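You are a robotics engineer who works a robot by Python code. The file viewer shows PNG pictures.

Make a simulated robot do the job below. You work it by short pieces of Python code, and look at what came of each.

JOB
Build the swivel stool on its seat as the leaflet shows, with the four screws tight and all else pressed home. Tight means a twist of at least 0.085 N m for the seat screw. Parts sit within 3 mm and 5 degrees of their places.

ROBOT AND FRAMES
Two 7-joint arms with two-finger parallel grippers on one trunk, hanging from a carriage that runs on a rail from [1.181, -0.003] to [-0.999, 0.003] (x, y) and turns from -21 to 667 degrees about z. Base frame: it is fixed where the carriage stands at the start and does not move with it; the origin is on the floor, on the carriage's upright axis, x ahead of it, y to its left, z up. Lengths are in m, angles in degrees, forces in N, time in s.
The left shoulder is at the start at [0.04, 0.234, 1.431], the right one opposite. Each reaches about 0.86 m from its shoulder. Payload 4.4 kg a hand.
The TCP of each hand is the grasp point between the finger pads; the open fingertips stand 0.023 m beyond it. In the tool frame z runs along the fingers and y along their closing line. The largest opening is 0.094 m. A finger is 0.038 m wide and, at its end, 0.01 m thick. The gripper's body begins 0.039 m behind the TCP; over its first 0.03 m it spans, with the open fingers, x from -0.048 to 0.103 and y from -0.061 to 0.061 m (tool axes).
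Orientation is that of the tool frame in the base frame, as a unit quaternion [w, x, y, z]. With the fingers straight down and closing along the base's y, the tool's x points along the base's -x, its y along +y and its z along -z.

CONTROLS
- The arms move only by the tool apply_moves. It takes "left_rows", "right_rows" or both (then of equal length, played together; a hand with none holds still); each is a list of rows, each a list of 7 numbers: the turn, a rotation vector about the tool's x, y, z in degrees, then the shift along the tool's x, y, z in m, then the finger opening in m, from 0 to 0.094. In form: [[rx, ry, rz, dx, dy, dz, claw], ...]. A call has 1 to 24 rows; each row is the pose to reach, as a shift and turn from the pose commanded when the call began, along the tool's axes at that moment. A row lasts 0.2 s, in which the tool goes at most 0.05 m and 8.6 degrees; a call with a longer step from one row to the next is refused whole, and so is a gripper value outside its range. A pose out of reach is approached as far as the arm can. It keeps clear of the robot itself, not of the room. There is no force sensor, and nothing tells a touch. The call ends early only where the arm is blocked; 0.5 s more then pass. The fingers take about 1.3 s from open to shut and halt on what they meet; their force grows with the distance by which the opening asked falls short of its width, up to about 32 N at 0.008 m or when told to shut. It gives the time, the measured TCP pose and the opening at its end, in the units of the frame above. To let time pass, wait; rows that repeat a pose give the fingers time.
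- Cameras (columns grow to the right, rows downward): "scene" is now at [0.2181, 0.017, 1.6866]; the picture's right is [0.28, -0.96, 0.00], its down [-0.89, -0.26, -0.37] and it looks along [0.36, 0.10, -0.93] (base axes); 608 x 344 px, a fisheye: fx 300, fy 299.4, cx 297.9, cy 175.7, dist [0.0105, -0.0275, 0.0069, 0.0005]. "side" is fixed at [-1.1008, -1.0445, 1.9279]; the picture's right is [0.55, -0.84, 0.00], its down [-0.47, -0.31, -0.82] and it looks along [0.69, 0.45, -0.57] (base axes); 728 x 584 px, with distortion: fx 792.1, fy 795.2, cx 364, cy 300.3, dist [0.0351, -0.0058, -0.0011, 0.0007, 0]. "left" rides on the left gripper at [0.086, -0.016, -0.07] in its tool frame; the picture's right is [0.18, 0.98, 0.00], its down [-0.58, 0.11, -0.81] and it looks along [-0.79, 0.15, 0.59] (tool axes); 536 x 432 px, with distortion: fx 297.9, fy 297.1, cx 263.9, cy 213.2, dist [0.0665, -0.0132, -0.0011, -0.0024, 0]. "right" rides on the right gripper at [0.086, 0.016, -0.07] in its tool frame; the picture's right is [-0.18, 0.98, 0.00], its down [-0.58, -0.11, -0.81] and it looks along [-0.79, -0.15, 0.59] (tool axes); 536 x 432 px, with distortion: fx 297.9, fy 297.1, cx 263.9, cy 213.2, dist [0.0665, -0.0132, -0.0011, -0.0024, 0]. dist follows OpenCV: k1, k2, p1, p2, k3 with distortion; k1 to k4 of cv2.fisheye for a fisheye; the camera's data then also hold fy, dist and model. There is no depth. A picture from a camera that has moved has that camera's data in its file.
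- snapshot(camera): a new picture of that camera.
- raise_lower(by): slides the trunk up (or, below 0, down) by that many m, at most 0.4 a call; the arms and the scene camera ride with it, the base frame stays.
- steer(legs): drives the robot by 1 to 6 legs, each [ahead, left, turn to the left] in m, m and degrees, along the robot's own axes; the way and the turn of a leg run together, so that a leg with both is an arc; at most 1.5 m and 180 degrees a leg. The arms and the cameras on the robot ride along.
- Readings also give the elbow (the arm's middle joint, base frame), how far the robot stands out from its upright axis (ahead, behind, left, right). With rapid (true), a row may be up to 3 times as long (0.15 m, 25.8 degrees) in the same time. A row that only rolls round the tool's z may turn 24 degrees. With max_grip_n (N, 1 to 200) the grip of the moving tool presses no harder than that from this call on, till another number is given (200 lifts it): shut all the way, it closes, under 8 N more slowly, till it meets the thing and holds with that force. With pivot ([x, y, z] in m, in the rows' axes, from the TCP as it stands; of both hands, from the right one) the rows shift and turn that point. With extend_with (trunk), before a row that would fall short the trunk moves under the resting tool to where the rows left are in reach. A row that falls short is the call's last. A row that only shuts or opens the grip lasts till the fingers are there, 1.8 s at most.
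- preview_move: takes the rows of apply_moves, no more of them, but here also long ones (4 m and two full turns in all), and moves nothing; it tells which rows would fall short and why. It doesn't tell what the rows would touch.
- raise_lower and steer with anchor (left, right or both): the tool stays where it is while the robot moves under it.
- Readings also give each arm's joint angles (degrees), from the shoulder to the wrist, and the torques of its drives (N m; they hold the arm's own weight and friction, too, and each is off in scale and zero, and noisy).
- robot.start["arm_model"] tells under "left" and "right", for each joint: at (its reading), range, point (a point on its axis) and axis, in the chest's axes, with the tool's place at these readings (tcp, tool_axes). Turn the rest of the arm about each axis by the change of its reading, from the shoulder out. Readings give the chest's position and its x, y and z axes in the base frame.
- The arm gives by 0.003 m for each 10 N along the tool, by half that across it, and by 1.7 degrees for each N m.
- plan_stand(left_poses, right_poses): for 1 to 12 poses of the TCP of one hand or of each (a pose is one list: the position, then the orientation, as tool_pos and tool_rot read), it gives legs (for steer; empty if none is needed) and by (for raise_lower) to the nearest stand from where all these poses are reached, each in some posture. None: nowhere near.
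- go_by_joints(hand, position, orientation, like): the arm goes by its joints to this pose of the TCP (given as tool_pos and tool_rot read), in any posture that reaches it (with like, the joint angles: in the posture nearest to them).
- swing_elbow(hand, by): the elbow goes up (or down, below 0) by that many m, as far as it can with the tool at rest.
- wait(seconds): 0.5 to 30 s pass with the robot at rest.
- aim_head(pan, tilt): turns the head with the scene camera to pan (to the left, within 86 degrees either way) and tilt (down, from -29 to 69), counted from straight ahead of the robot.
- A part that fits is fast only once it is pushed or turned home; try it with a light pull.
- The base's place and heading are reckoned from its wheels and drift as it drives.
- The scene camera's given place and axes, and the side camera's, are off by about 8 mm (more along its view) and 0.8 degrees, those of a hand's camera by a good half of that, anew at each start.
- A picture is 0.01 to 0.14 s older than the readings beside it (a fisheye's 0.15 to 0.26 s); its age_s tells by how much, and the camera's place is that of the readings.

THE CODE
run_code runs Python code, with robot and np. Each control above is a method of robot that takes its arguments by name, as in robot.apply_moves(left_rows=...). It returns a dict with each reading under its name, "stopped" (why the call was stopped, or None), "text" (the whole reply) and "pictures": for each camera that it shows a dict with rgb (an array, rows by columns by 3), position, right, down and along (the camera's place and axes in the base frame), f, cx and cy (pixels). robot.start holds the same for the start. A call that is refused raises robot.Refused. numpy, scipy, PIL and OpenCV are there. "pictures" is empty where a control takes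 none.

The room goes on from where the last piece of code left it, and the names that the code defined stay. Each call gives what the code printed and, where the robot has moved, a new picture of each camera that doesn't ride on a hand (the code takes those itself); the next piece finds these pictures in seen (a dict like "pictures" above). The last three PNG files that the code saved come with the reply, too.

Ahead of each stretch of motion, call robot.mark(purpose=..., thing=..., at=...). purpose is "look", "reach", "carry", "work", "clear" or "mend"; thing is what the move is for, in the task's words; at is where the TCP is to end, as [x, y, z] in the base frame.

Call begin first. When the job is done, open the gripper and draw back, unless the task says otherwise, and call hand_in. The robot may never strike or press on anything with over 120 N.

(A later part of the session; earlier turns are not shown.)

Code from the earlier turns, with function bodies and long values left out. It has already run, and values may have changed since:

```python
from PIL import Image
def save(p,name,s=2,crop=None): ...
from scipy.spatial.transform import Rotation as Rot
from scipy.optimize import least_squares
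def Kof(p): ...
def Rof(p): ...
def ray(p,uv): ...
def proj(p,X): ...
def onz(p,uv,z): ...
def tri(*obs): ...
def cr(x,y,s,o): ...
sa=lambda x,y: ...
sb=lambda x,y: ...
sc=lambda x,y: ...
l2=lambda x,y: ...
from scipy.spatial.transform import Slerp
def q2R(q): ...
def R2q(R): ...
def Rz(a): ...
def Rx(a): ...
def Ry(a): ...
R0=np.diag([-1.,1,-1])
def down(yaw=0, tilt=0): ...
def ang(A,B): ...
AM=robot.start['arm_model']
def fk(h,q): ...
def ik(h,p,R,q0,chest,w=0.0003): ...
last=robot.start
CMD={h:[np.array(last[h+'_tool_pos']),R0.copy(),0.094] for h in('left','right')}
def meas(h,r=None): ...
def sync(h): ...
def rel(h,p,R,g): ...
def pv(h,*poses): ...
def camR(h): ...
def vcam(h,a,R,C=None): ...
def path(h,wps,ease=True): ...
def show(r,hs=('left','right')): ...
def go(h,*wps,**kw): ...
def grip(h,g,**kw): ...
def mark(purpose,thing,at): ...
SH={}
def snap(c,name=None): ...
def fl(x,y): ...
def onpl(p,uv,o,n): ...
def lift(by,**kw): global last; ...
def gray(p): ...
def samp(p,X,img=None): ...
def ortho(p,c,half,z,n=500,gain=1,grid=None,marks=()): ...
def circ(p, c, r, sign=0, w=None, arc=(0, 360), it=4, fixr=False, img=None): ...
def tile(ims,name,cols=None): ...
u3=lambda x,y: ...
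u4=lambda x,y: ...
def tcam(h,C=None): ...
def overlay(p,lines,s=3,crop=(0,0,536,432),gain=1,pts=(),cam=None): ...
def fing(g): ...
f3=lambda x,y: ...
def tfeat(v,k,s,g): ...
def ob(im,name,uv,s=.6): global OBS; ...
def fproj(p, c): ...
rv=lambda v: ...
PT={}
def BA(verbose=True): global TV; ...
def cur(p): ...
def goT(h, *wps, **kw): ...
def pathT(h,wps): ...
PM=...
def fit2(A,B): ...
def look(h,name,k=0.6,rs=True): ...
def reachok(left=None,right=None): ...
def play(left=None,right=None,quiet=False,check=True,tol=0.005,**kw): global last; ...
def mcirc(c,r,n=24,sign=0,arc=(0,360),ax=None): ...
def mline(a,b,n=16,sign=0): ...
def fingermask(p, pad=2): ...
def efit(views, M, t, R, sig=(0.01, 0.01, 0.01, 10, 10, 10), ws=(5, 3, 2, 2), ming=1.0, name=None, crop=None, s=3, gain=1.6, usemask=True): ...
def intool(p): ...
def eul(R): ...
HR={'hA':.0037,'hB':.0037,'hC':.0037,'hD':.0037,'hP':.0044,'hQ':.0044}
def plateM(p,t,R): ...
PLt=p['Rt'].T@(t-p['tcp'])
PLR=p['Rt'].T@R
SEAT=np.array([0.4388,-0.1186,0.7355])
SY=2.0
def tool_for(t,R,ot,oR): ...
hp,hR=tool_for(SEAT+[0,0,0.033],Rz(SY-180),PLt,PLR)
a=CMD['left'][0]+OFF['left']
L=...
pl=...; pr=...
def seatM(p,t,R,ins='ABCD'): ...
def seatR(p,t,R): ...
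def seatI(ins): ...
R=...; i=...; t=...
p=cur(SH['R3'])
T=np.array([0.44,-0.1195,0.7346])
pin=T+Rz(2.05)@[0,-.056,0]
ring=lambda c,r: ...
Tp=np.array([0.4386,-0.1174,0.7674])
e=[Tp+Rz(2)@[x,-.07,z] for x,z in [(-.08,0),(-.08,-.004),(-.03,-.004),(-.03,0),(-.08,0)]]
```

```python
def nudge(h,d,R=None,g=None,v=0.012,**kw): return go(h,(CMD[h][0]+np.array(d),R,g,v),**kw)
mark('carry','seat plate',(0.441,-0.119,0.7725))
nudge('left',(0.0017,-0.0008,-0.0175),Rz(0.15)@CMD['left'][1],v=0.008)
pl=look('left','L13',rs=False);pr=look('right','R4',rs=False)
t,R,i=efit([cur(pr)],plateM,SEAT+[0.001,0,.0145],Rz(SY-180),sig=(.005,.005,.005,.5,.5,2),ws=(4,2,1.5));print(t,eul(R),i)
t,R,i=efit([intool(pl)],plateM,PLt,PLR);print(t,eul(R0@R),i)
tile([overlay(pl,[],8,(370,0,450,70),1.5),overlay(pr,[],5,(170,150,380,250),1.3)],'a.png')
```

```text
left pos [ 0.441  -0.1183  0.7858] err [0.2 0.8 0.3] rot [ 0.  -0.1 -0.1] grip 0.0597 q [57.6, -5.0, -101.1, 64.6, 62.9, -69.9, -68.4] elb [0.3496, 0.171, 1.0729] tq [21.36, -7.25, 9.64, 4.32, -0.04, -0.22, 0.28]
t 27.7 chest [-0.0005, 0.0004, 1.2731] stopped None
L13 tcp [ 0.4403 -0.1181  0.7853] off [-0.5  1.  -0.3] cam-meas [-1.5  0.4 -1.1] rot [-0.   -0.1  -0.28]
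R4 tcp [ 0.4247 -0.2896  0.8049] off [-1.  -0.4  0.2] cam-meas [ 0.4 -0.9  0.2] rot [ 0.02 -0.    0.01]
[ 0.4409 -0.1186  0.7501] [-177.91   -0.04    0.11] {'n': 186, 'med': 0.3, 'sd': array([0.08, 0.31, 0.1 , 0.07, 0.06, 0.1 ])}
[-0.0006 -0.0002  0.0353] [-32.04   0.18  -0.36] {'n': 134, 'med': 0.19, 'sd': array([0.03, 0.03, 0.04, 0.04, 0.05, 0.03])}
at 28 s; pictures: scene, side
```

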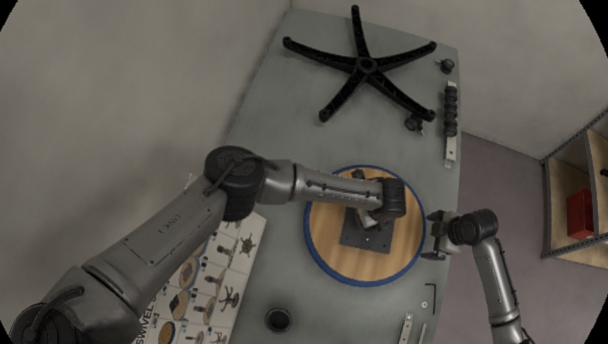

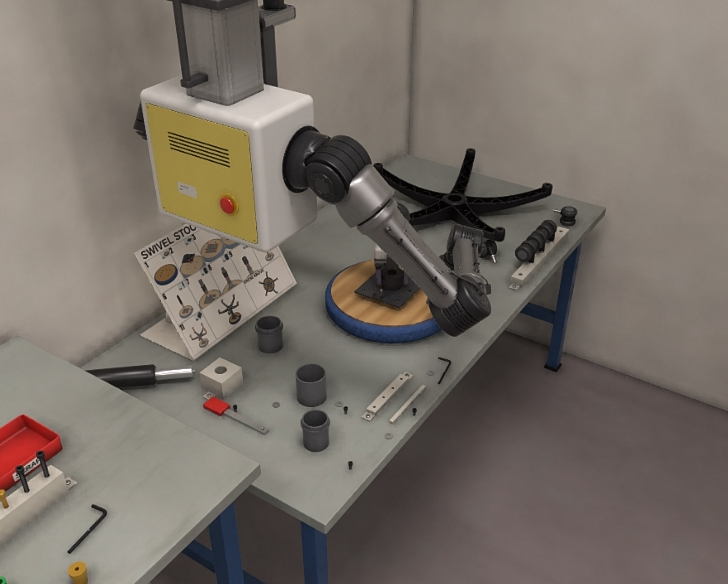

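View /workdir/runs/start0/a.png

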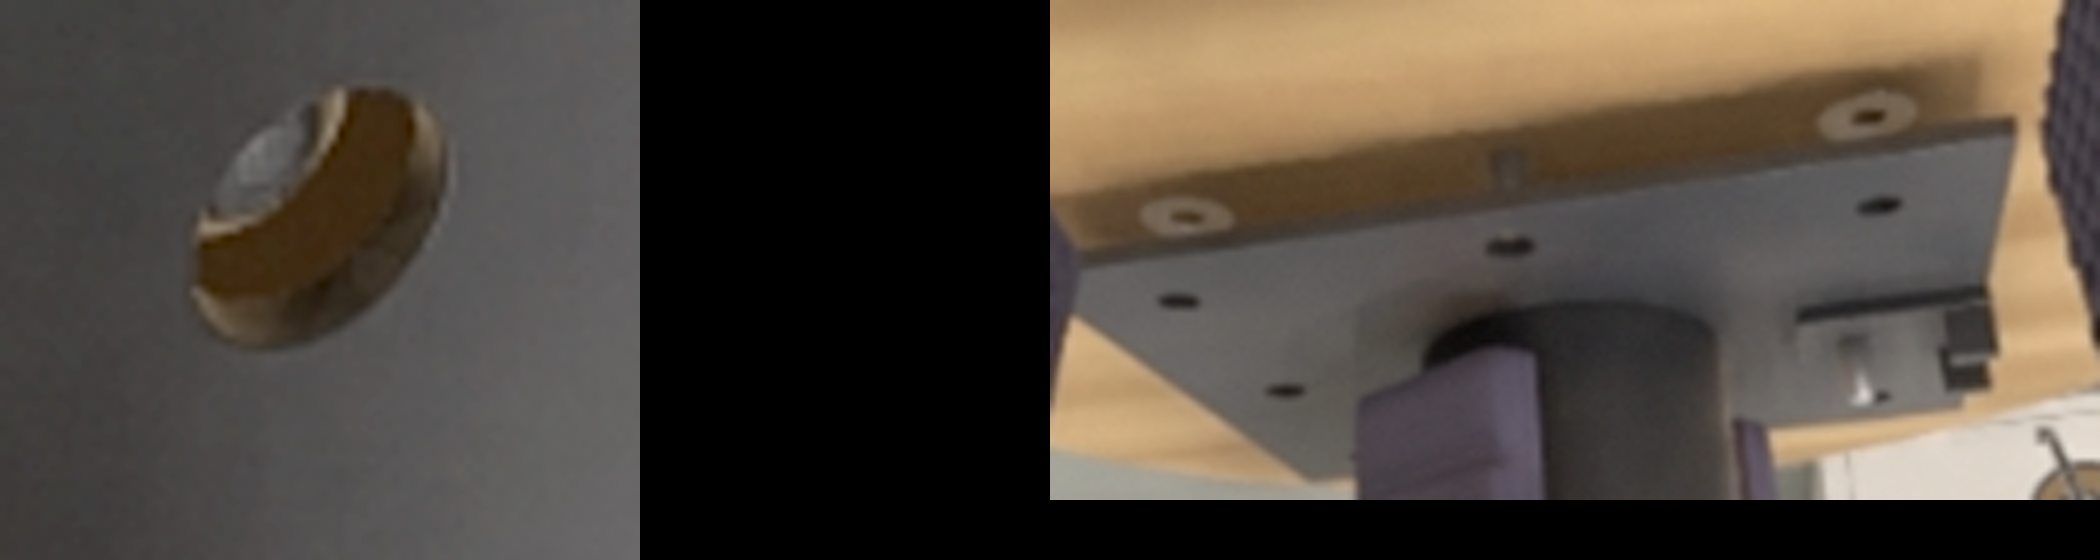

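```python
mark('carry','seat plate',(0.4405,-0.1185,0.7715))
nudge('left',(0,0,-0.0155),v=0.005)
pl=look('left','L14',0,rs=False);pr=look('right','R5',rs=False)
t,R,i=efit([cur(pr)],plateM,SEAT+[0.0015,0,.002],Rz(SY-180),sig=(.005,.005,.005,.5,.5,2),ws=(4,2,1.5));print(t,eul(R),i)
t,R,i=efit([intool(pl)],plateM,PLt,PLR);print(t,eul(R0@R),i)
tile([overlay(pl,[],2.5,(0,0,536,200),1.5),overlay(pr,[],6,(160,140,380,240),1.3)],'a.png',1)
```

```text
left pos [ 0.4403 -0.1175  0.772 ] err [-0.5  1.6  2. ] rot [0.4 0.3 0. ] grip 0.0597 q [56.4, -6.0, -101.4, 61.6, 62.7, -69.0, -69.8] elb [0.3445, 0.1627, 1.0648] tq [19.63, -7.1, 9.15, 3.51, -0.55, 1.1, 0.2]
t 29.0 chest [-0.0006, 0.0004, 1.274] stopped None
L14 tcp [ 0.4402 -0.1171  0.772 ] off [-0.6  2.   2. ] cam-meas [-0.3  0.7 -0. ] rot [ 0.29  0.17 -0.17]
R5 tcp [ 0.4246 -0.2879  0.8046] off [-1.1  1.3 -0.1] cam-meas [-1.9 -2.6  0.2] rot [0.08 0.   0.01]
[ 0.4414 -0.1172  0.7373] [-177.91   -0.21   -0.07] {'n': 193, 'med': 0.24, 'sd': array([0.07, 0.33, 0.11, 0.08, 0.07, 0.09])}
[-0.0006 -0.0002  0.0352] [-32.     0.31  -0.32] {'n': 134, 'med': 0.18, 'sd': array([0.03, 0.03, 0.03, 0.03, 0.05, 0.03])}
at 29 s; pictures: scene, side, a.png
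```

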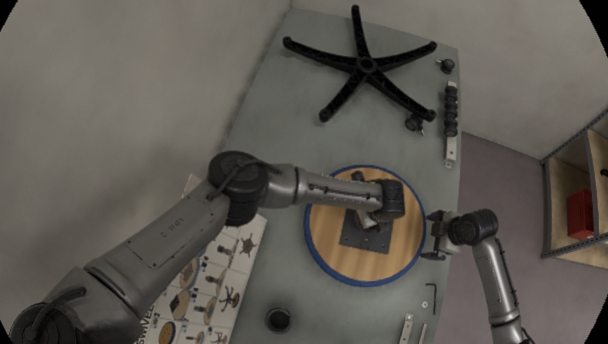

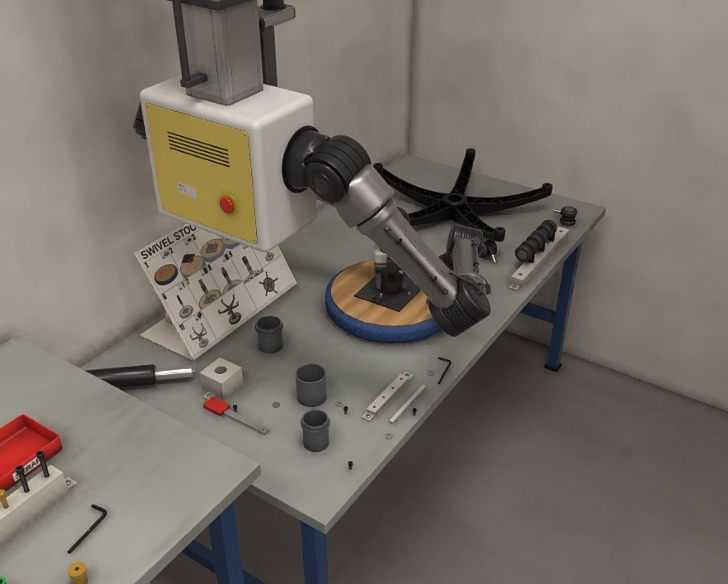

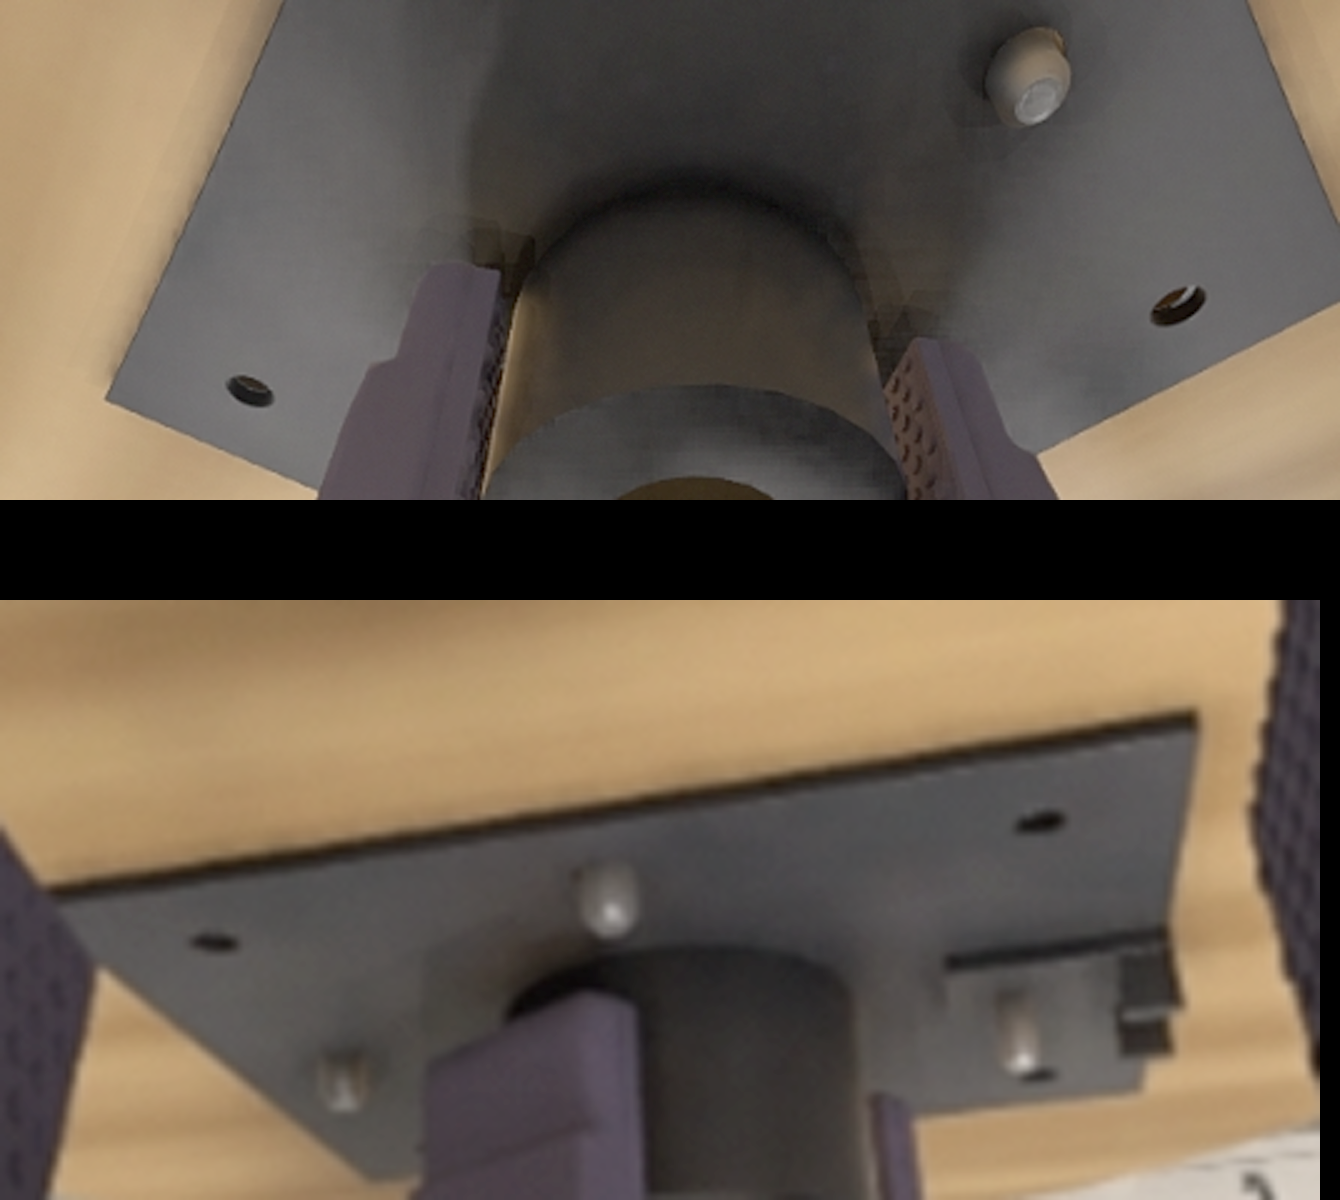

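```python
ZT=0.680
S=cur(SH['side1'])
ITEM={}
for n,uv,z in [('w1',sa(425,418),.0015),('w2',sa(676,414),.0015),('w3',sa(1043,292),.0015),('w4',sa(875,543),.0015),
 ('s1',sa(261,445),0),('s2',sa(703,455),0),('s3',sa(978,460),0),('s4',sa(722,676),0),
 ('keyL',sa(1077,333),.002),('keyC',sa(1122,245),.002),('leverpin',sa(371,515),.004),('levergrip',sa(185,420),.01),('block',sa(203,280),.05),
 ('slvA',sa(397,95),.075),('slvB',sa(565,290),.075),('slvC',sa(582,473),.075),('rack0',sa(817,428),.012),('bar0',sa(885,485),.005),('bar1',sa(1017,345),.005),
 ('gastip',(193,372),.02),('gasmid',(155,375),.023),('gasend',(88,375),.025)]:
    ITEM[n]=onz(S,uv,ZT+z);print(n,ITEM[n])
print('wall',onz(cur(SH['scene0']),sc(425,68),ZT),onz(cur(SH['scene0']),sc(215,545),ZT),onz(S,(100,357),ZT))
for z in(.8,.85,.9,.95,1.0):print('other bench',z,onz(S,(259,464),z),onz(S,(17,337),z))
print(circ(cur(SH['L3']),PT['w3'],.009),circ(cur(SH['L3']),PT['w3'],.0032))
def predict(h,rows,q=None,chest=None,every=3):
    q=np.array(last[h+'_joint angles'] if q is None else q,float);chest=np.array(last['chest position']) if chest is None else np.array(chest)
    lo,hi=np.array(AM[h]['range']).T;out=[]
    for k,(p,R,*_) in enumerate(rows):
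        q0=np.clip(q,lo+.1,hi-.1)
        def f(q):
            a,B,_=fk(h,q); return np.r_[(a+chest-p)*10,Rot.from_matrix(B.T@R).as_rotvec()*3,0.0005*(q-q0)]
        q=least_squares(f,q0,bounds=(lo,hi),max_nfev=15).x;a,B,pts=fk(h,q);out.append((q,pts+chest))
        if every and(k%every==every-1 or k==len(rows)-1): print(k,np.round(q),'elb',np.round(pts[3]+chest,2),'short',round(float(np.linalg.norm(a+chest-p)),3))
    return out
a=CMD['left'][0]
L=path('left',[(a+[0,0,0.045],None,None,0.03),((0.53,0.09,0.86),down(-108,25),None)])
_=predict('left',L)
save(S,'a.png',10,(325,385,425,425))
```

```text
w1 [-0.0485 -0.1085  0.6815]
w2 [ 0.0354 -0.2284  0.6815]
w3 [ 0.251  -0.3521  0.6815]
w4 [ 0.0097 -0.3816  0.6815]
s1 [-0.1177 -0.043   0.68  ]
s2 [ 0.0167 -0.2604  0.68  ]
s3 [ 0.101  -0.3944  0.68  ]
s4 [-0.1184 -0.366   0.68  ]
keyL [ 0.2283 -0.3884  0.682 ]
keyC [ 0.3177 -0.3708  0.682 ]
leverpin [-0.1303 -0.1357  0.684 ]
levergrip [-0.1337 -0.0004  0.69  ]
block [-0.0673  0.0403  0.73  ]
slvA [0.1145 0.0392 0.755 ]
slvB [ 0.0201 -0.1622  0.755 ]
slvC [-0.0977 -0.2614  0.755 ]
rack0 [ 0.0611 -0.3098  0.692 ]
bar0 [ 0.0491 -0.3636  0.685 ]
bar1 [ 0.1956 -0.3654  0.685 ]
gastip [-0.0848  0.1164  0.7   ]
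gasmid [-0.1457  0.1813  0.703 ]
gasend [-0.2353  0.3119  0.705 ]
wall [1.3177 0.3674 0.68  ] [0.4635 0.3789 0.68  ] [-0.154   0.3701  0.68  ]
other bench 0.8 [-0.2998 -0.2779  0.8   ] [-0.3001  0.4527  0.8   ]
other bench 0.85 [-0.335  -0.3119  0.85  ] [-0.3353  0.3863  0.85  ]
other bench 0.9 [-0.3702 -0.3459  0.9   ] [-0.3705  0.3199  0.9   ]
other bench 0.95 [-0.4054 -0.3799  0.95  ] [-0.4057  0.2534  0.95  ]
other bench 1.0 [-0.4406 -0.4139  1.    ] [-0.4409  0.187   1.    ]
(array([ 0.2522, -0.3516,  0.6814]), 0.00874, 0.14, array([38.3098, 64.0914])) (array([ 0.2521, -0.3518,  0.6814]), 0.0032, 0.1, array([38.0904, 64.0232]))
2 [ 60.   1. -98.  73.  65. -72. -65.] elb [0.36 0.21 1.08] short 0.0
5 [ 59.  18. -88.  79.  75. -67. -63.] elb [0.35 0.32 1.09] short 0.0
8 [ 57.  28. -81.  78.  86. -65. -64.] elb [0.33 0.38 1.09] short 0.0
at 29 s; pictures: a.png
```

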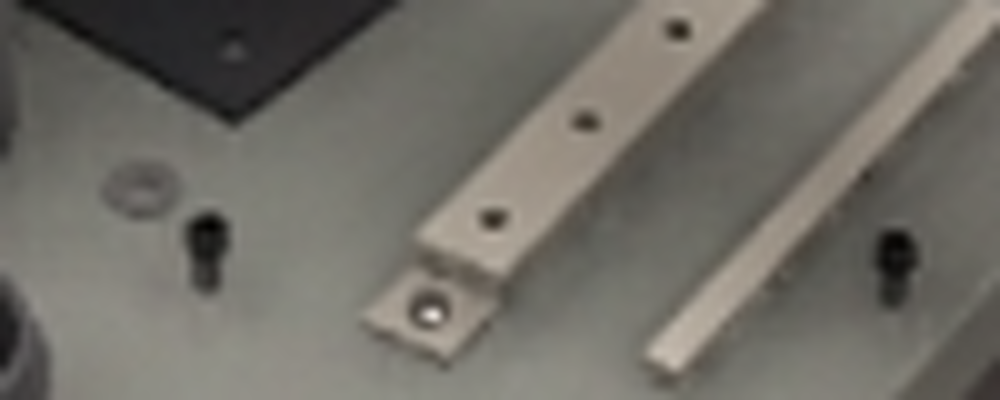

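```python
def line(p0,Ra,p1,Rb,n=12):
    sl=Slerp([0,1],Rot.from_matrix([Ra,Rb]));return [(np.array(p0)+(np.array(p1)-p0)*s,sl(s).as_matrix()) for s in np.linspace(0,1,n+1)[1:]]
for h,q0,p0,Ra,p1,Rb,chz,act in [('left',[37.2,0.9,-88.4,97.6,37.5,-95.9,57.9],(0.271,-0.1187,0.8237),down(-35),(0.4392,-0.1183,0.8031),down(-146),1.2726,[58.8,-3.6,-100.0,68.6,62.7,-72.3,-66.7]),
 ('left',[16.1,-6.0,-44.0,99.6,7.6,-115.1,47.1],(0.376,-0.049,1.029),down(0),(0.255,0.125,0.915),down(90,26),1.4315,[-17.4,-5.6,-25.3,108.0,-37.0,-103.6,108.4]),
 ('left',[-16.5,-0.9,-30.7,108.6,-32.1,-97.6,96.3],(0.265,0.11,0.91),down(70,23),(0.106,-0.111,0.967),down(0),1.4315,[-17.1,-6.1,-64.1,108.0,-18.5,-105.1,57.9]),
 ('right',[3.8,42.1,-7.0,97.4,42.3,-94.5,10.2],(0.4146,-0.4448,0.8388),down(0),(0.4243,-0.289,0.805),down(90,15),1.2735,[13.1,41.7,-31.5,98.7,55.5,-81.1,-62.1])]:
    o=predict(h,line(np.array(p0),Ra,p1,Rb),q0,(0,0,chz),0);print(np.round(o[-1][0]),act)
a=CMD['left'][0]
for tgt,R in [((0.47,0.0,0.86),down(-100,10)),((0.40,0.06,0.86),down(-70,15)),((0.33,0.08,0.86),down(-45,15)),((0.30,0.08,0.86),down(-45,0)),((0.25,0.05,0.86),down(-30,10))]:
    L=path('left',[(a+[0,0,0.045],None,None,0.03),(tgt,R,None)]);print(tgt);_=predict('left',L,every=5)
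```

```text
[  59.   -4. -101.   68.   63.  -72.  -66.] [58.8, -3.6, -100.0, 68.6, 62.7, -72.3, -66.7]
[ -15.   -1.  -30.  108.  -32. -107.  114.] [-17.4, -5.6, -25.3, 108.0, -37.0, -103.6, 108.4]
[ -17.   -6.  -64.  108.  -19. -105.   58.] [-17.1, -6.1, -64.1, 108.0, -18.5, -105.1, 57.9]
[ 12.  41. -30.  99.  55. -81. -63.] [13.1, 41.7, -31.5, 98.7, 55.5, -81.1, -62.1]
(0.47, 0.0, 0.86)
4 [ 60.   7. -95.  80.  64. -73. -48.] elb [0.36 0.25 1.08] short 0.0
8 [ 58.  18. -88.  89.  65. -73. -29.] elb [0.35 0.32 1.08] short 0.0
(0.4, 0.06, 0.86)
4 [ 58.   7. -96.  83.  60. -73. -44.] elb [0.36 0.25 1.07] short 0.0
9 [ 52.  25. -87. 103.  53. -73.  -8.] elb [0.32 0.36 1.06] short 0.0
12 [ 48.  32. -83. 110.  49. -72.   7.] elb [0.29 0.41 1.05] short 0.0
(0.33, 0.08, 0.86)
4 [ 58.   5. -97.  83.  59. -74. -44.] elb [0.36 0.24 1.07] short 0.0
9 [ 51.  20. -90. 104.  48. -77.  -5.] elb [0.32 0.33 1.04] short 0.0
14 [ 40.  33. -82. 120.  36. -81.  30.] elb [0.25 0.41 1.02] short 0.0
16 [ 37.  36. -80. 124.  33. -81.  38.] elb [0.24 0.43 1.02] short 0.0
(0.3, 0.08, 0.86)
4 [ 58.   5. -98.  84.  59. -77. -40.] elb [0.36 0.23 1.07] short 0.0
9 [ 52.  18. -92. 105.  51. -86.   3.] elb [0.33 0.32 1.05] short 0.0
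14 [ 42.  31. -86. 121.  45. -93.  40.] elb [0.27 0.4  1.03] short 0.0
15 [ 42.  32. -85. 122.  44. -93.  42.] elb [0.26 0.4  1.03] short 0.0
(0.25, 0.05, 0.86)
4 [ 57.   4. -98.  84.  58. -76. -39.] elb [0.35 0.23 1.07] short 0.0
9 [ 49.  16. -92. 106.  45. -83.   5.] elb [0.32 0.31 1.03] short 0.0
14 [ 36.  25. -86. 123.  31. -93.  43.] elb [0.25 0.37 0.99] short 0.0
17 [ 29.  29. -83. 129.  25. -97.  59.] elb [0.21 0.39 0.98] short 0.0
at 29 s; pictures: none, as the robot has not moved
```

```python
a=CMD['left'][0]
for tgt,R in [((0.60,0.11,0.83),down(-125,10)),((0.62,0.10,0.82),down(-130,10)),((0.58,0.09,0.82),down(-125,20))]:
    L=path('left',[(a+[0,0,0.045],None,None,0.03),((0.53,-0.04,0.84),None,None),(tgt,R,None)]);print(tgt);_=predict('left',L,every=3)
w=np.array([0.2521,-0.3517,0.6815])
Rr=pathT('right',[((0.33,-0.36,0.80),down(45,5),0.06),(w+[0,0,0.045],down(0),0.032)])
_=predict('right',Rr)
```

```text
(0.6, 0.11, 0.83)
2 [ 61.  -2. -99.  69.  65. -73. -69.] elb [0.36 0.19 1.09] short 0.0
5 [ 64.   7. -95.  65.  71. -72. -81.] elb [0.38 0.25 1.11] short 0.0
8 [ 63.  16. -88.  56.  80. -70. -87.] elb [0.37 0.31 1.11] short 0.0
9 [ 63.  16. -87.  55.  82. -70. -88.] elb [0.37 0.31 1.11] short 0.0
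(0.62, 0.1, 0.82)
2 [ 61.  -2. -99.  69.  65. -73. -69.] elb [0.36 0.19 1.09] short 0.0
5 [ 64.   6. -95.  63.  72. -71. -83.] elb [0.38 0.25 1.11] short 0.0
8 [ 63.  10. -88.  45.  82. -70. -97.] elb [0.37 0.27 1.1 ] short 0.0
9 [ 63.  10. -87.  42.  83. -71. -99.] elb [0.37 0.27 1.1 ] short 0.0
(0.58, 0.09, 0.82)
2 [ 61.  -2. -99.  69.  65. -73. -69.] elb [0.36 0.19 1.09] short 0.0
5 [ 64.   7. -94.  65.  72. -71. -82.] elb [0.37 0.25 1.11] short 0.0
8 [ 60.  15. -84.  55.  87. -70. -91.] elb [0.36 0.3  1.09] short 0.0
9 [ 59.  16. -83.  53.  88. -71. -93.] elb [0.36 0.31 1.09] short 0.0
2 [  5.  44. -27. 104.  51. -80. -46.] elb [ 0.09 -0.49  1.  ] short 0.0
5 [ -6.  47. -19. 111.  44. -80. -25.] elb [ 0.04 -0.5   1.01] short 0.0
8 [-14.  43. -14. 112.  37. -81.  -6.] elb [-0.   -0.48  1.  ] short 0.0
11 [-20.  36. -10. 111.  29. -81.  11.] elb [-0.04 -0.45  0.98] short 0.0
13 [-23.  33.  -8. 110.  26. -81.  17.] elb [-0.05 -0.43  0.97] short 0.0
at 29 s; pictures: none, as the robot has not moved
```

```python
a=CMD['left'][0]
mark('clear','seat plate',(0.62,0.09,0.82))
grip('left',0.075,quiet=True)
L=path('left',[(a+[0,0,0.05],None,None,0.03),((0.53,-0.04,0.845),None,None),((0.62,0.09,0.825),down(-135,10),0.094)])
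play(L)
w=np.array([0.2521,-0.3517,0.6815])
mark('reach','washer',w+[0,0,0.0215])
goT('right',((0.33,-0.35,0.80),down(97,5),0.05),(w+[0,0,0.075],down(100),0.03),(w+[0,0,0.043],down(100),0.03,0.025))
p=look('right','Rw1');save(p,'a.png',2.5,(0,0,536,290))
print(circ(p,w,.009,w=.004))
pl=look('left','L15');save(pl,'b.png',2.5,(0,0,536,290))
```

```text
left pos [0.622  0.0882 0.8282] err [ 2.  -1.8  3.2] rot [ 0.3  0.  -0.3] grip 0.0941 q [63.3, 8.1, -86.0, 40.8, 82.2, -72.5, -103.5] elb [0.3763, 0.2573, 1.1052] tq [23.18, -2.11, 6.38, 1.97, 0.05, -0.11, 0.17]
t 32.6 chest [0.0, -0.0004, 1.2729] stopped None
right pos [ 0.2533 -0.3535  0.7257] err [ 0.1 -1.2  1.2] rot [ 0.1 -0.2 -0. ] grip 0.0305 q [-12.0, 53.4, -34.3, 109.7, 34.9, -67.3, -60.6] elb [0.0156, -0.5235, 1.0355] tq [4.19, 11.18, 4.86, 4.66, -0.24, 0.14, -0.03]
t 34.6 chest [0.0003, -0.0006, 1.2732] stopped None
Rw1 tcp [ 0.2529 -0.3535  0.7258] off [-0.3 -1.2  1.4] cam-meas [-0.9 -0.   0.3] rot [ 0.1  -0.29  0.17]
(array([ 0.2511, -0.352 ,  0.6815]), 0.00906, 0.03, array([264.8686, 135.4848]))
L15 tcp [0.6216 0.0882 0.8278] off [ 1.6 -1.8  2.8] cam-meas [-0.4 -0.  -0.4] rot [ 0.21  0.03 -0.25]
at 35 s; pictures: scene, side, a.png, b.png
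```

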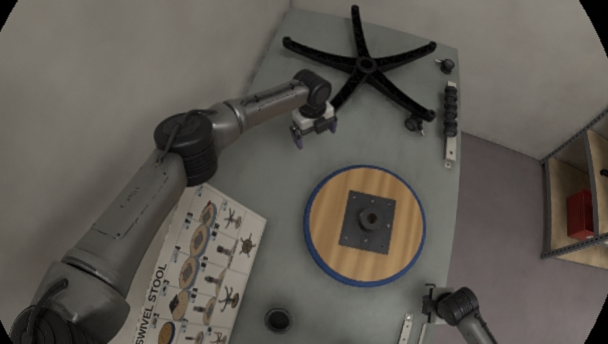

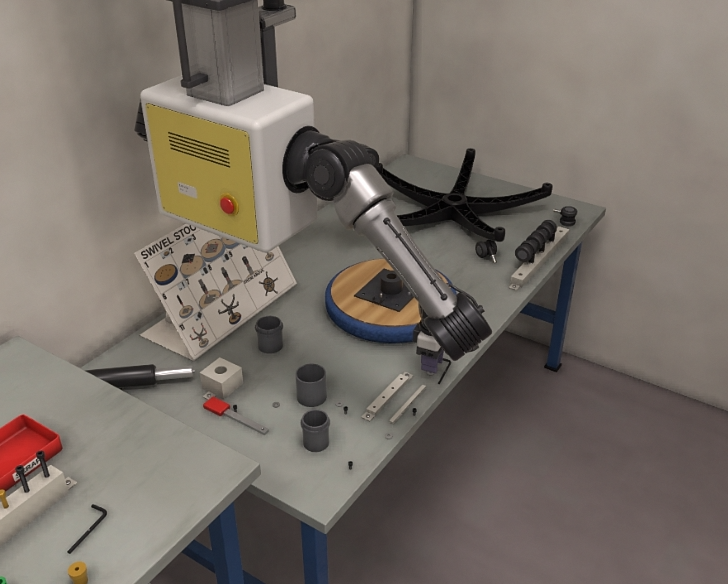

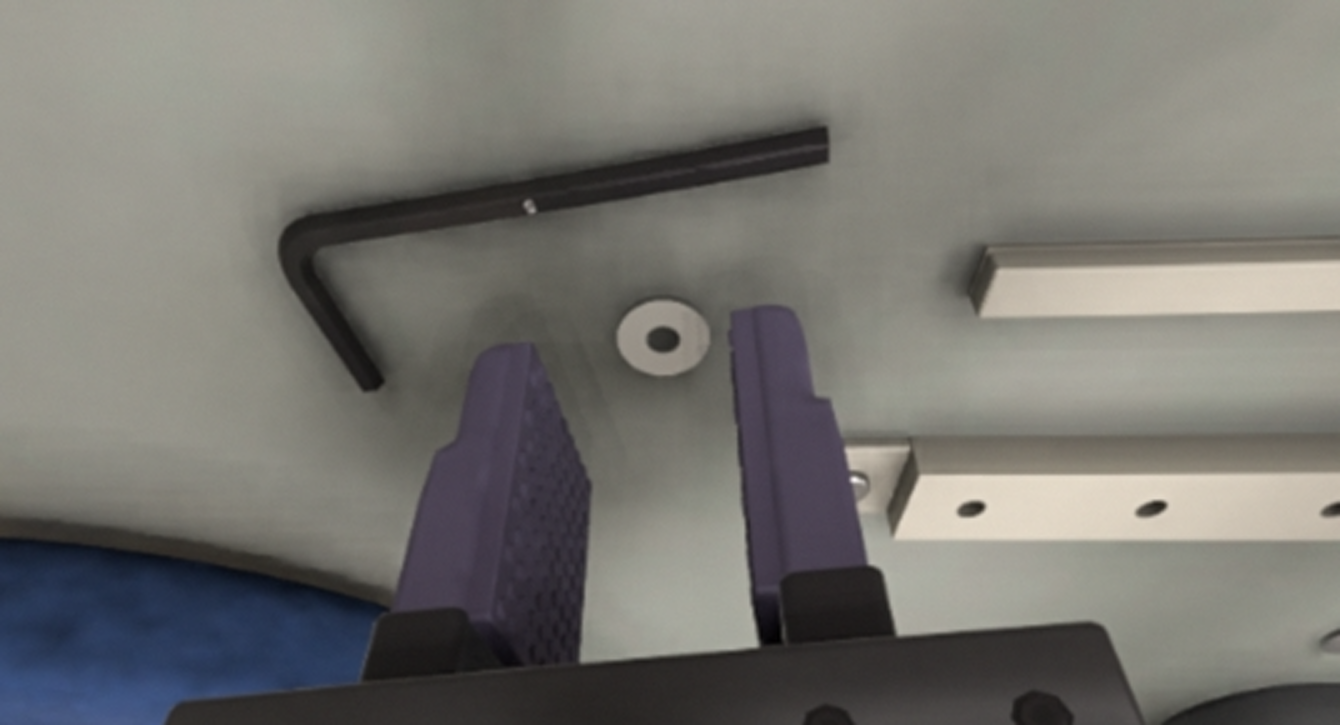

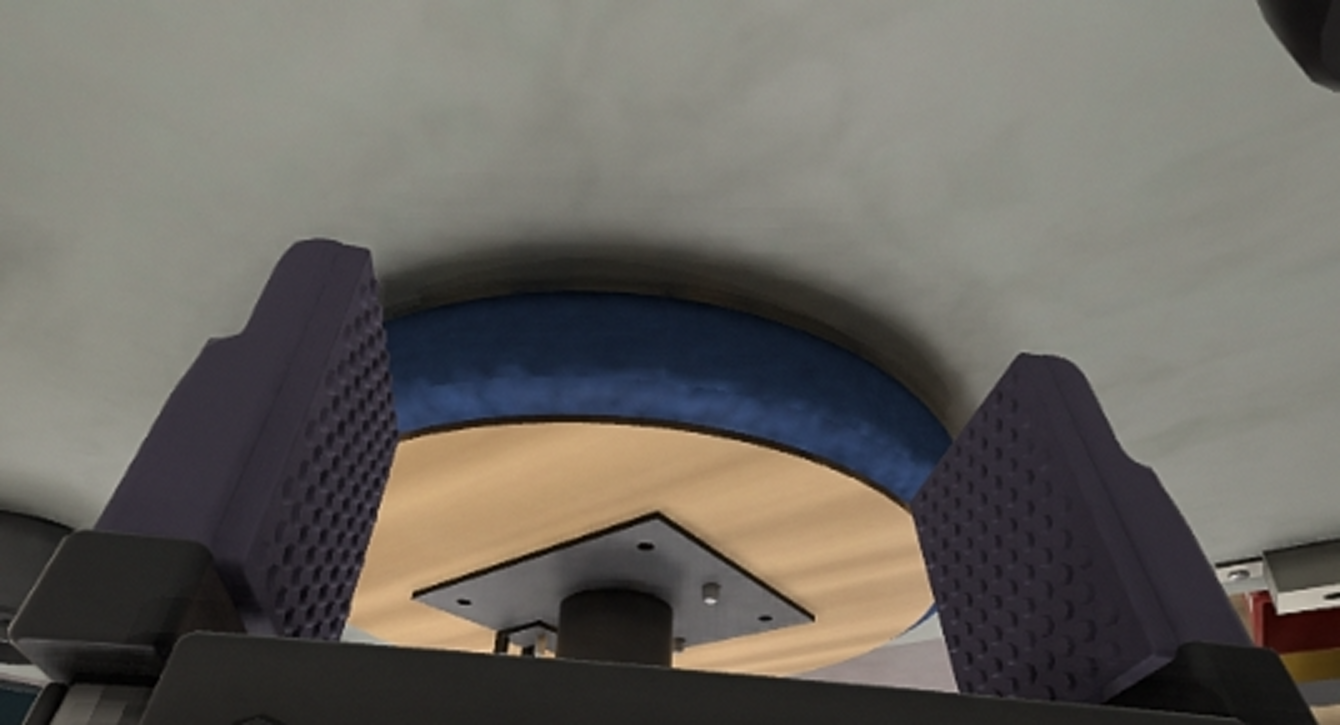

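```python
p=SH['Rw1'];c=circ(p,w,.009,w=.002)[0]
d=c-p['tcp'];d[2]=-0.0237
mark('reach','washer',p['tcp']+d)
go('right',(CMD['right'][0]+[d[0],d[1],-0.016],down(100),None,0.011),(CMD['right'][0]+d,None,None,0.005))
p=look('right','Rw1b',0,False);save(p,'a.png',5,(150,100,380,260))
pt=intool(p)
def washerM(p,t,R): return np.concatenate([mcirc((0,0,0),.009,48),mcirc((0,0,0),.0032,24)])
for n in('Rw1','Rw1b'):
    q=SH[n];t0=q['Rt'].T@(c-q['tcp'])
    t,R,i=efit([intool(q)],washerM,t0,R0,sig=(.005,.005,.005,.01,.01,.01),ws=(5,2,1.5));print(n,t,i)
```

```text
right pos [ 0.2523 -0.3519  0.7017] err [ 0.9 -1.1  0.9] rot [0.1 0.1 0.1] grip 0.03 q [-11.1, 51.1, -35.7, 105.6, 34.0, -65.6, -62.0] elb [0.0165, -0.5122, 1.0236] tq [3.85, 9.89, 3.87, 2.68, -0.36, 0.18, -0.09]
t 35.7 chest [0.0003, -0.0008, 1.2733] stopped None
Rw1b tcp [ 0.252  -0.3522  0.7027] off [ 0.6 -1.5  1.9] cam-meas [-0.6 -0.6  1.9] rot [0.08 0.02 0.14]
Rw1 [-0.0008  0.0019  0.0431] {'n': 72, 'med': 0.1, 'sd': array([0.33, 0.07, 0.41, 0.01, 0.01, 0.01])}
Rw1b [0.0009 0.001  0.0203] {'n': 72, 'med': 0.11, 'sd': array([0.32, 0.07, 0.33, 0.01, 0.01, 0.01])}
at 36 s; pictures: scene, side, a.png
```

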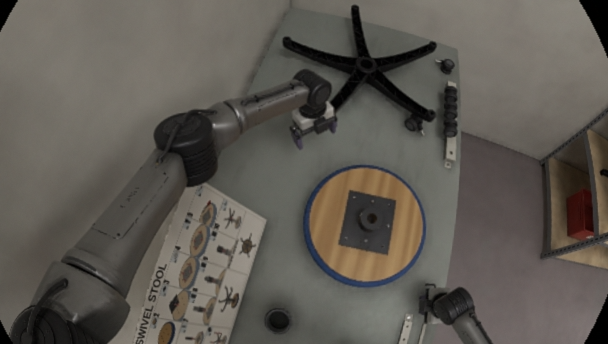

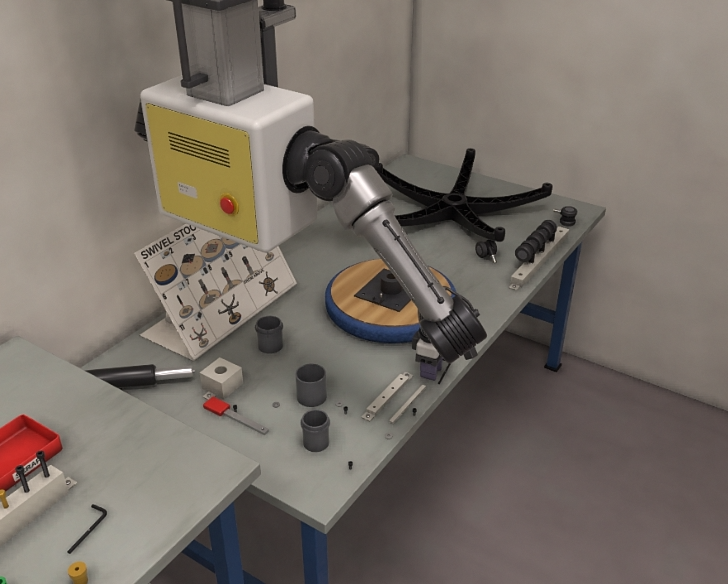

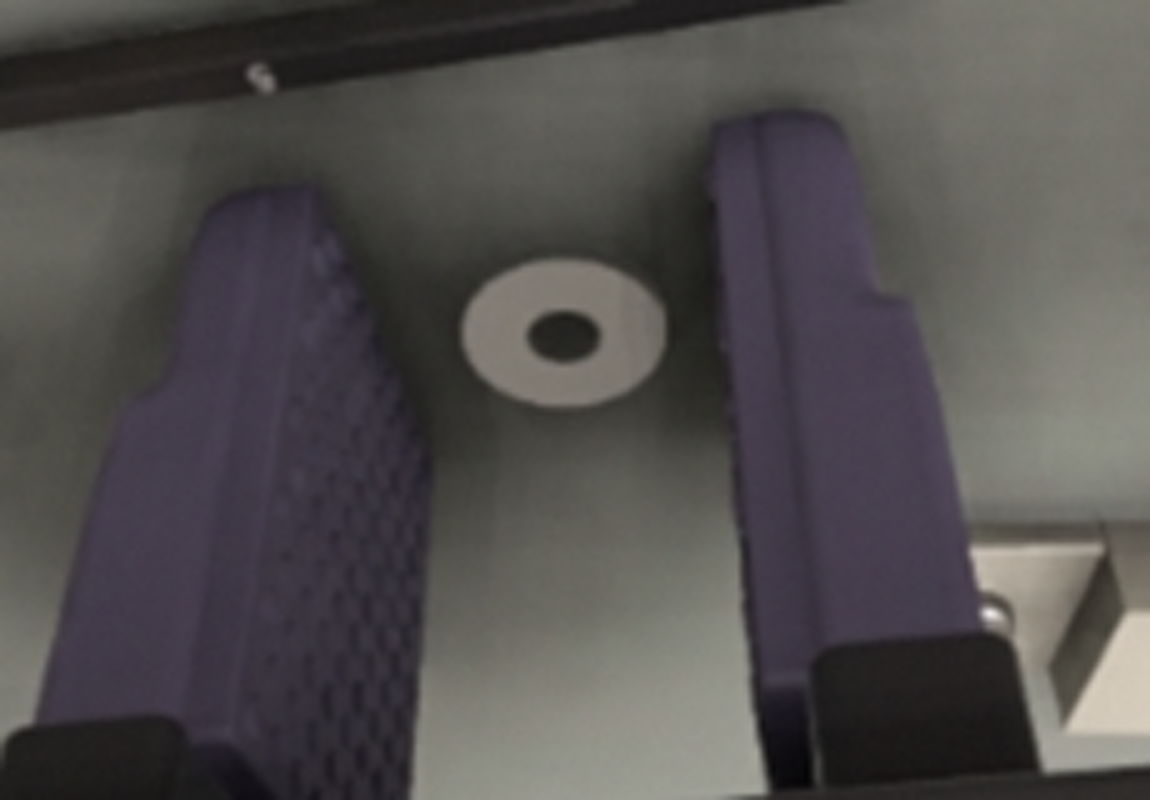

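```python
grip('right',0.0)
p1=look('right','Rw1c',0,False)
mark('carry','washer',CMD['right'][0]+[0,0,0.03])
nudge('right',(0,0,0.03),v=0.015)
p=look('right','Rw1d')
for n in('Rw1c','Rw1d'):
    t,R,i=efit([intool(SH[n])],washerM,(0,0,.021),R0,sig=(.005,.005,.005,3,3,.01),ws=(5,2,1.5));print(n,t,eul(R0@R),i)
tile([overlay(p1,[],5,(190,110,340,230),1.3),overlay(p,[],5,(190,110,340,230),1.3)],'a.png')
```

```text
right pos [ 0.2528 -0.3519  0.7018] err [ 1.4 -1.1  1. ] rot [-0.2 -0.1  0.1] grip 0.0159 q [-11.0, 51.0, -35.8, 105.6, 33.6, -65.8, -61.8] elb [0.0165, -0.5122, 1.0236] tq [3.24, 10.11, 3.95, 3.26, -0.25, 0.25, -0.04]
t 36.7 chest [0.0004, -0.0009, 1.2731] stopped None
Rw1c tcp [ 0.2525 -0.3527  0.7025] off [ 1.1 -2.   1.8] cam-meas [-0.5 -1.6  1.5] rot [-0.08 -0.02  0.32]
right pos [ 0.252  -0.3542  0.7316] err [ 0.6 -3.4  0.8] rot [-0.6 -0.2  0.1] grip 0.0159 q [-12.0, 54.0, -34.6, 111.0, 34.7, -68.3, -59.6] elb [0.0173, -0.5257, 1.038] tq [4.35, 11.18, 4.99, 4.99, -0.07, 0.0, -0.08]
t 37.8 chest [0.0002, -0.0006, 1.2731] stopped None
Rw1d tcp [ 0.2517 -0.3538  0.7316] off [ 0.4 -3.   0.8] cam-meas [-0.5  0.8 -0. ] rot [-0.4  -0.09  0.16]
Rw1c [-0.0036 -0.0004  0.0231] [-0.01 -1.31  0.51] {'n': 42, 'med': 0.11, 'sd': array([1.58, 0.32, 1.6 , 1.14, 1.22, 0.01])}
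Rw1d [0.0002 0.0004 0.0194] [0.01 1.32 0.45] {'n': 38, 'med': 0.1, 'sd': array([1.7 , 0.33, 1.7 , 1.2 , 1.25, 0.01])}
at 38 s; pictures: scene, side, a.png
```

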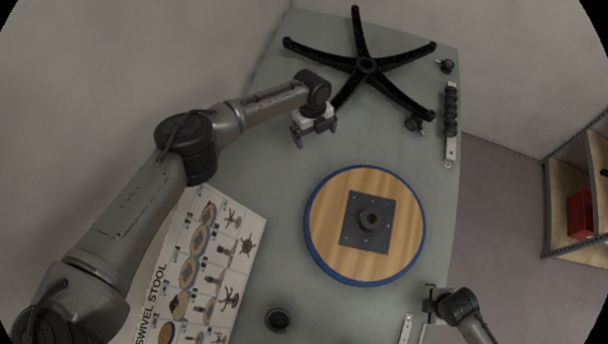

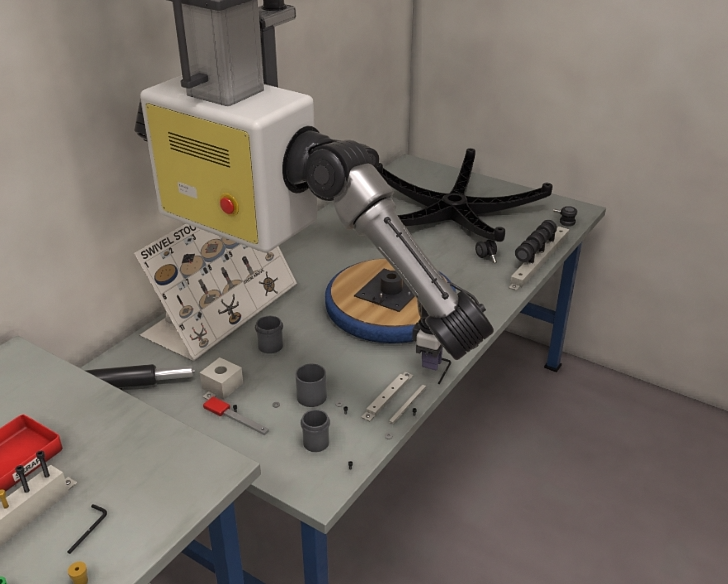

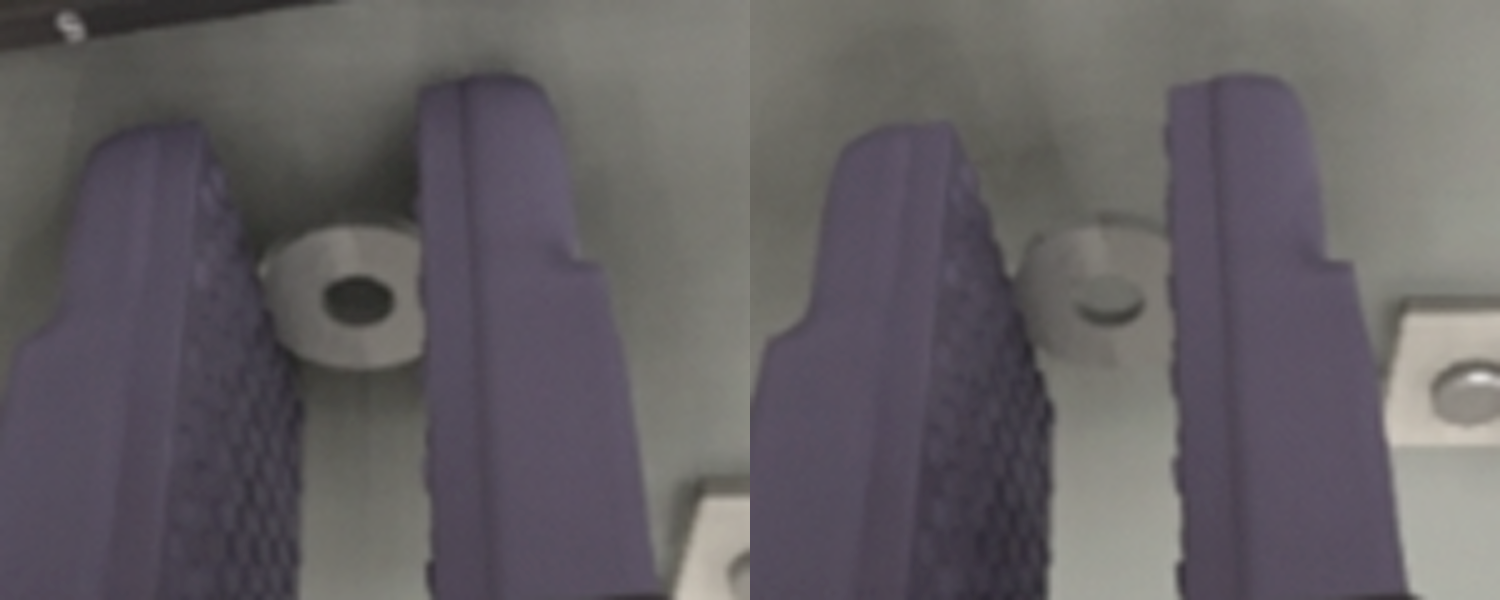

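```python
PL=np.array([0.4402,-0.1182,0.737]);PY=-177.9
def hole(n): return PL+Rz(PY)@np.r_[PM[n],0]
COVER={'hP','hQ'}
def plateM2(p,t,R,extra=()):
    m=[mcirc((*PM[n],0),HR[n],20) for n in HR if n not in COVER]
    cs=[(*PM['corn'+k],0) for k in 'ABCD'];o=R.T@(p['position']-t)
    for a,b in zip(cs,cs[1:]+cs[:1]):
        mid=(np.array(a)+b)/2
        if (o-mid)[:2]@mid[:2]<0: m.append(mline(a,b,40))
        else: m.append(mline(np.array(a)-[0,0,.003],np.array(b)-[0,0,.003],40))
    m+=[mcirc((0,0,.04),.0142,24),mcirc((0,0,.04),.03,36)];m=np.concatenate(m)
    k=np.ones(len(m),bool)
    for z in np.linspace(.002,.04,12):
        q=m[:,:3]+(o-m[:,:3])*((z-m[:,2])/(o[2]-m[:,2]+1e-9))[:,None]; k&=~((np.linalg.norm(q[:,:2],axis=1)<.032)&(m[:,2]<.01))
    for c,r in extra:  # things in front (centre in the fit's frame, radius)
        c=R.T@(np.array(c)-t);d=m[:,:3]-o;d/=np.linalg.norm(d,axis=1)[:,None];k&=np.linalg.norm(np.cross(c-o,d),axis=1)>r
    return m[k]
def fitplate(p,extra=(),name=None,t0=None,ws=(6,3,2,1.5)):
    t,R,i=efit([cur(p)],lambda a,b,c:plateM2(a,b,c,extra),PL if t0 is None else t0,Rz(PY),sig=(.004,.004,.004,.15,.15,.6),ws=ws,name=name,s=2.5,ming=1.5)
    return t,R,i
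def w_inhand(p,z=0.021):
    q=intool(p);c=circ(q,(0,0,z),.0032,w=.002,fixr=True)[0]
    t,R,i=efit([q],washerM,c,R0,sig=(.005,.005,.00001,.01,.01,.01),ws=(3,2,1.5));return t
WT=w_inhand(SH['Rw1c']);print(WT,w_inhand(SH['Rw1d']))
h='hC';H=hole(h);Rg=down(92)
tp=H+[0,0,0.023+0.015]-Rg@[WT[0],WT[1],0]
mark('carry','washer',tp)
goT('right',((0.29,-0.32,0.795),None,None),((0.46,-0.20,0.805),Rg,None),(tp+[0,0,0.015],None,None),(tp,None,None,0.015))
p=look('right','Rw1e');wt=w_inhand(p);print(wt)
t,R,i=fitplate(p,[(p['tcp']+p['Rt']@wt,.0095)],'a.png');print(t,eul(R),i)
print('hole in tool',p['Rt'].T@(t+R@np.r_[PM[h],0]-p['tcp']))
```

```text
[-0.0015 -0.      0.021 ] [-0.001   0.0014  0.021 ]
right pos [ 0.504  -0.1709  0.7726] err [ 1.9 -3.5 -1.6] rot [0.1 0.1 0.1] grip 0.0159 q [27.9, 20.0, -43.1, 79.9, 32.8, -89.4, -57.1] elb [0.2292, -0.3431, 0.9653] tq [15.56, 2.33, 4.99, 6.09, -0.13, -0.03, -0.02]
t 40.5 chest [-0.0005, 0.0006, 1.2718] stopped None
Rw1e tcp [ 0.5039 -0.1709  0.7725] off [ 1.8 -3.5 -1.7] cam-meas [-0.2 -0.  -0.2] rot [ 0.01  0.09 -0.09]
[0.0005 0.0006 0.021 ]
[ 0.4405 -0.1197  0.7372] [-177.9    -0.02    0.49] {'n': 78, 'med': 0.1, 'sd': array([0.09, 0.13, 0.08, 0.11, 0.06, 0.06])}
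hole in tool [-0.0014  0.0014  0.0349]
at 40 s; pictures: scene, side, a.png
```

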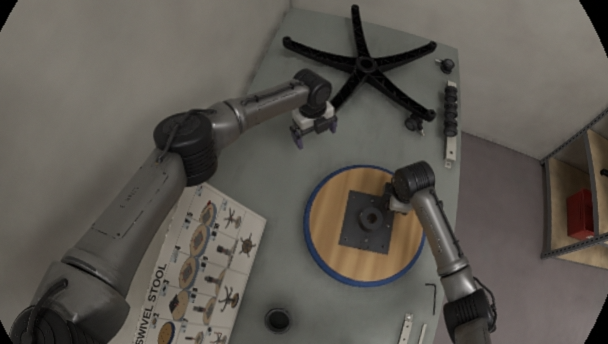

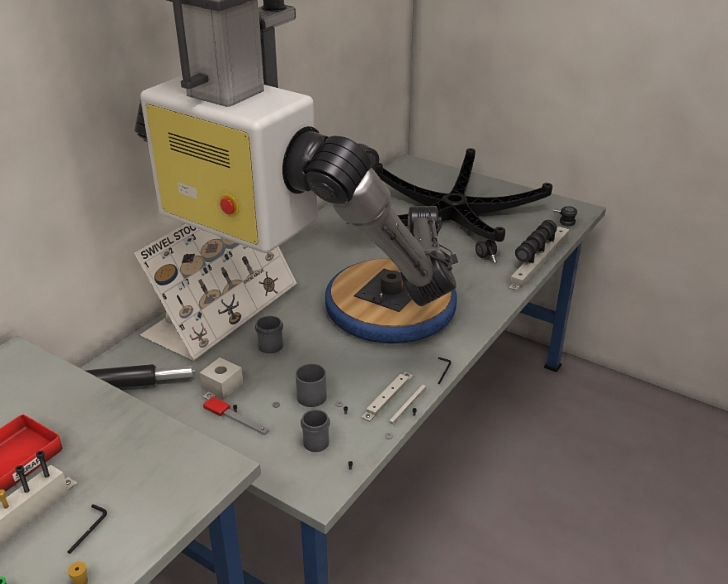

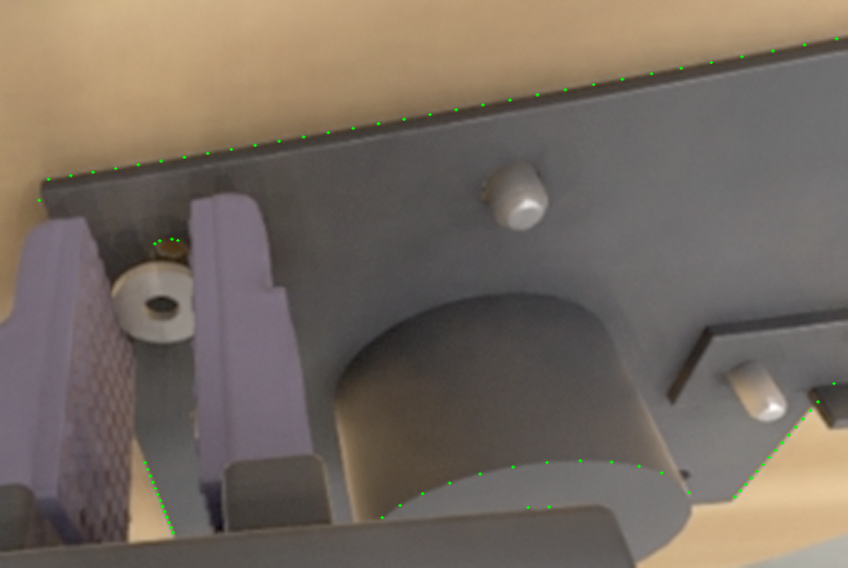

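```python
def washerS(p,t,R):
    o=R.T@(p['position']-t);a=np.degrees(np.arctan2(o[1],o[0]))
    return np.concatenate([mcirc((0,0,-.0016),.009,24,arc=(a-80,a+80)),mcirc((0,0,0),.009,24,arc=(a+100,a+260)),mcirc((0,0,0),.0032,14,arc=(a-90,a+90))])
def w_inhand(p,t0=(-.0012,0,0.021),name=None):
    t,R,i=efit([intool(p)],washerS,t0,R0,sig=(.005,.005,.00001,.01,.01,.01),ws=(2,1.5,1),name=name,s=12,gain=1.3);return t
for n in('Rw1c','Rw1d','Rw1e'): print(w_inhand(SH[n]))
q=intool(SH['Rw1e']);ims=[]
for n in('Rw1c','Rw1e'):
    ims.append(overlay(SH[n],[ring((-.0015,0,.021),.009),ring((-.0015,0,.021),.0032),ring((-.0015,0,.0226),.009)],12,(232,130,292,192),1.3,cam=q))
tile(ims,'a.png')
```

```text
[-0.0015 -0.      0.021 ]
[-0.0013  0.      0.021 ]
[-0.0015 -0.0003  0.021 ]
at 40 s; pictures: a.png
```

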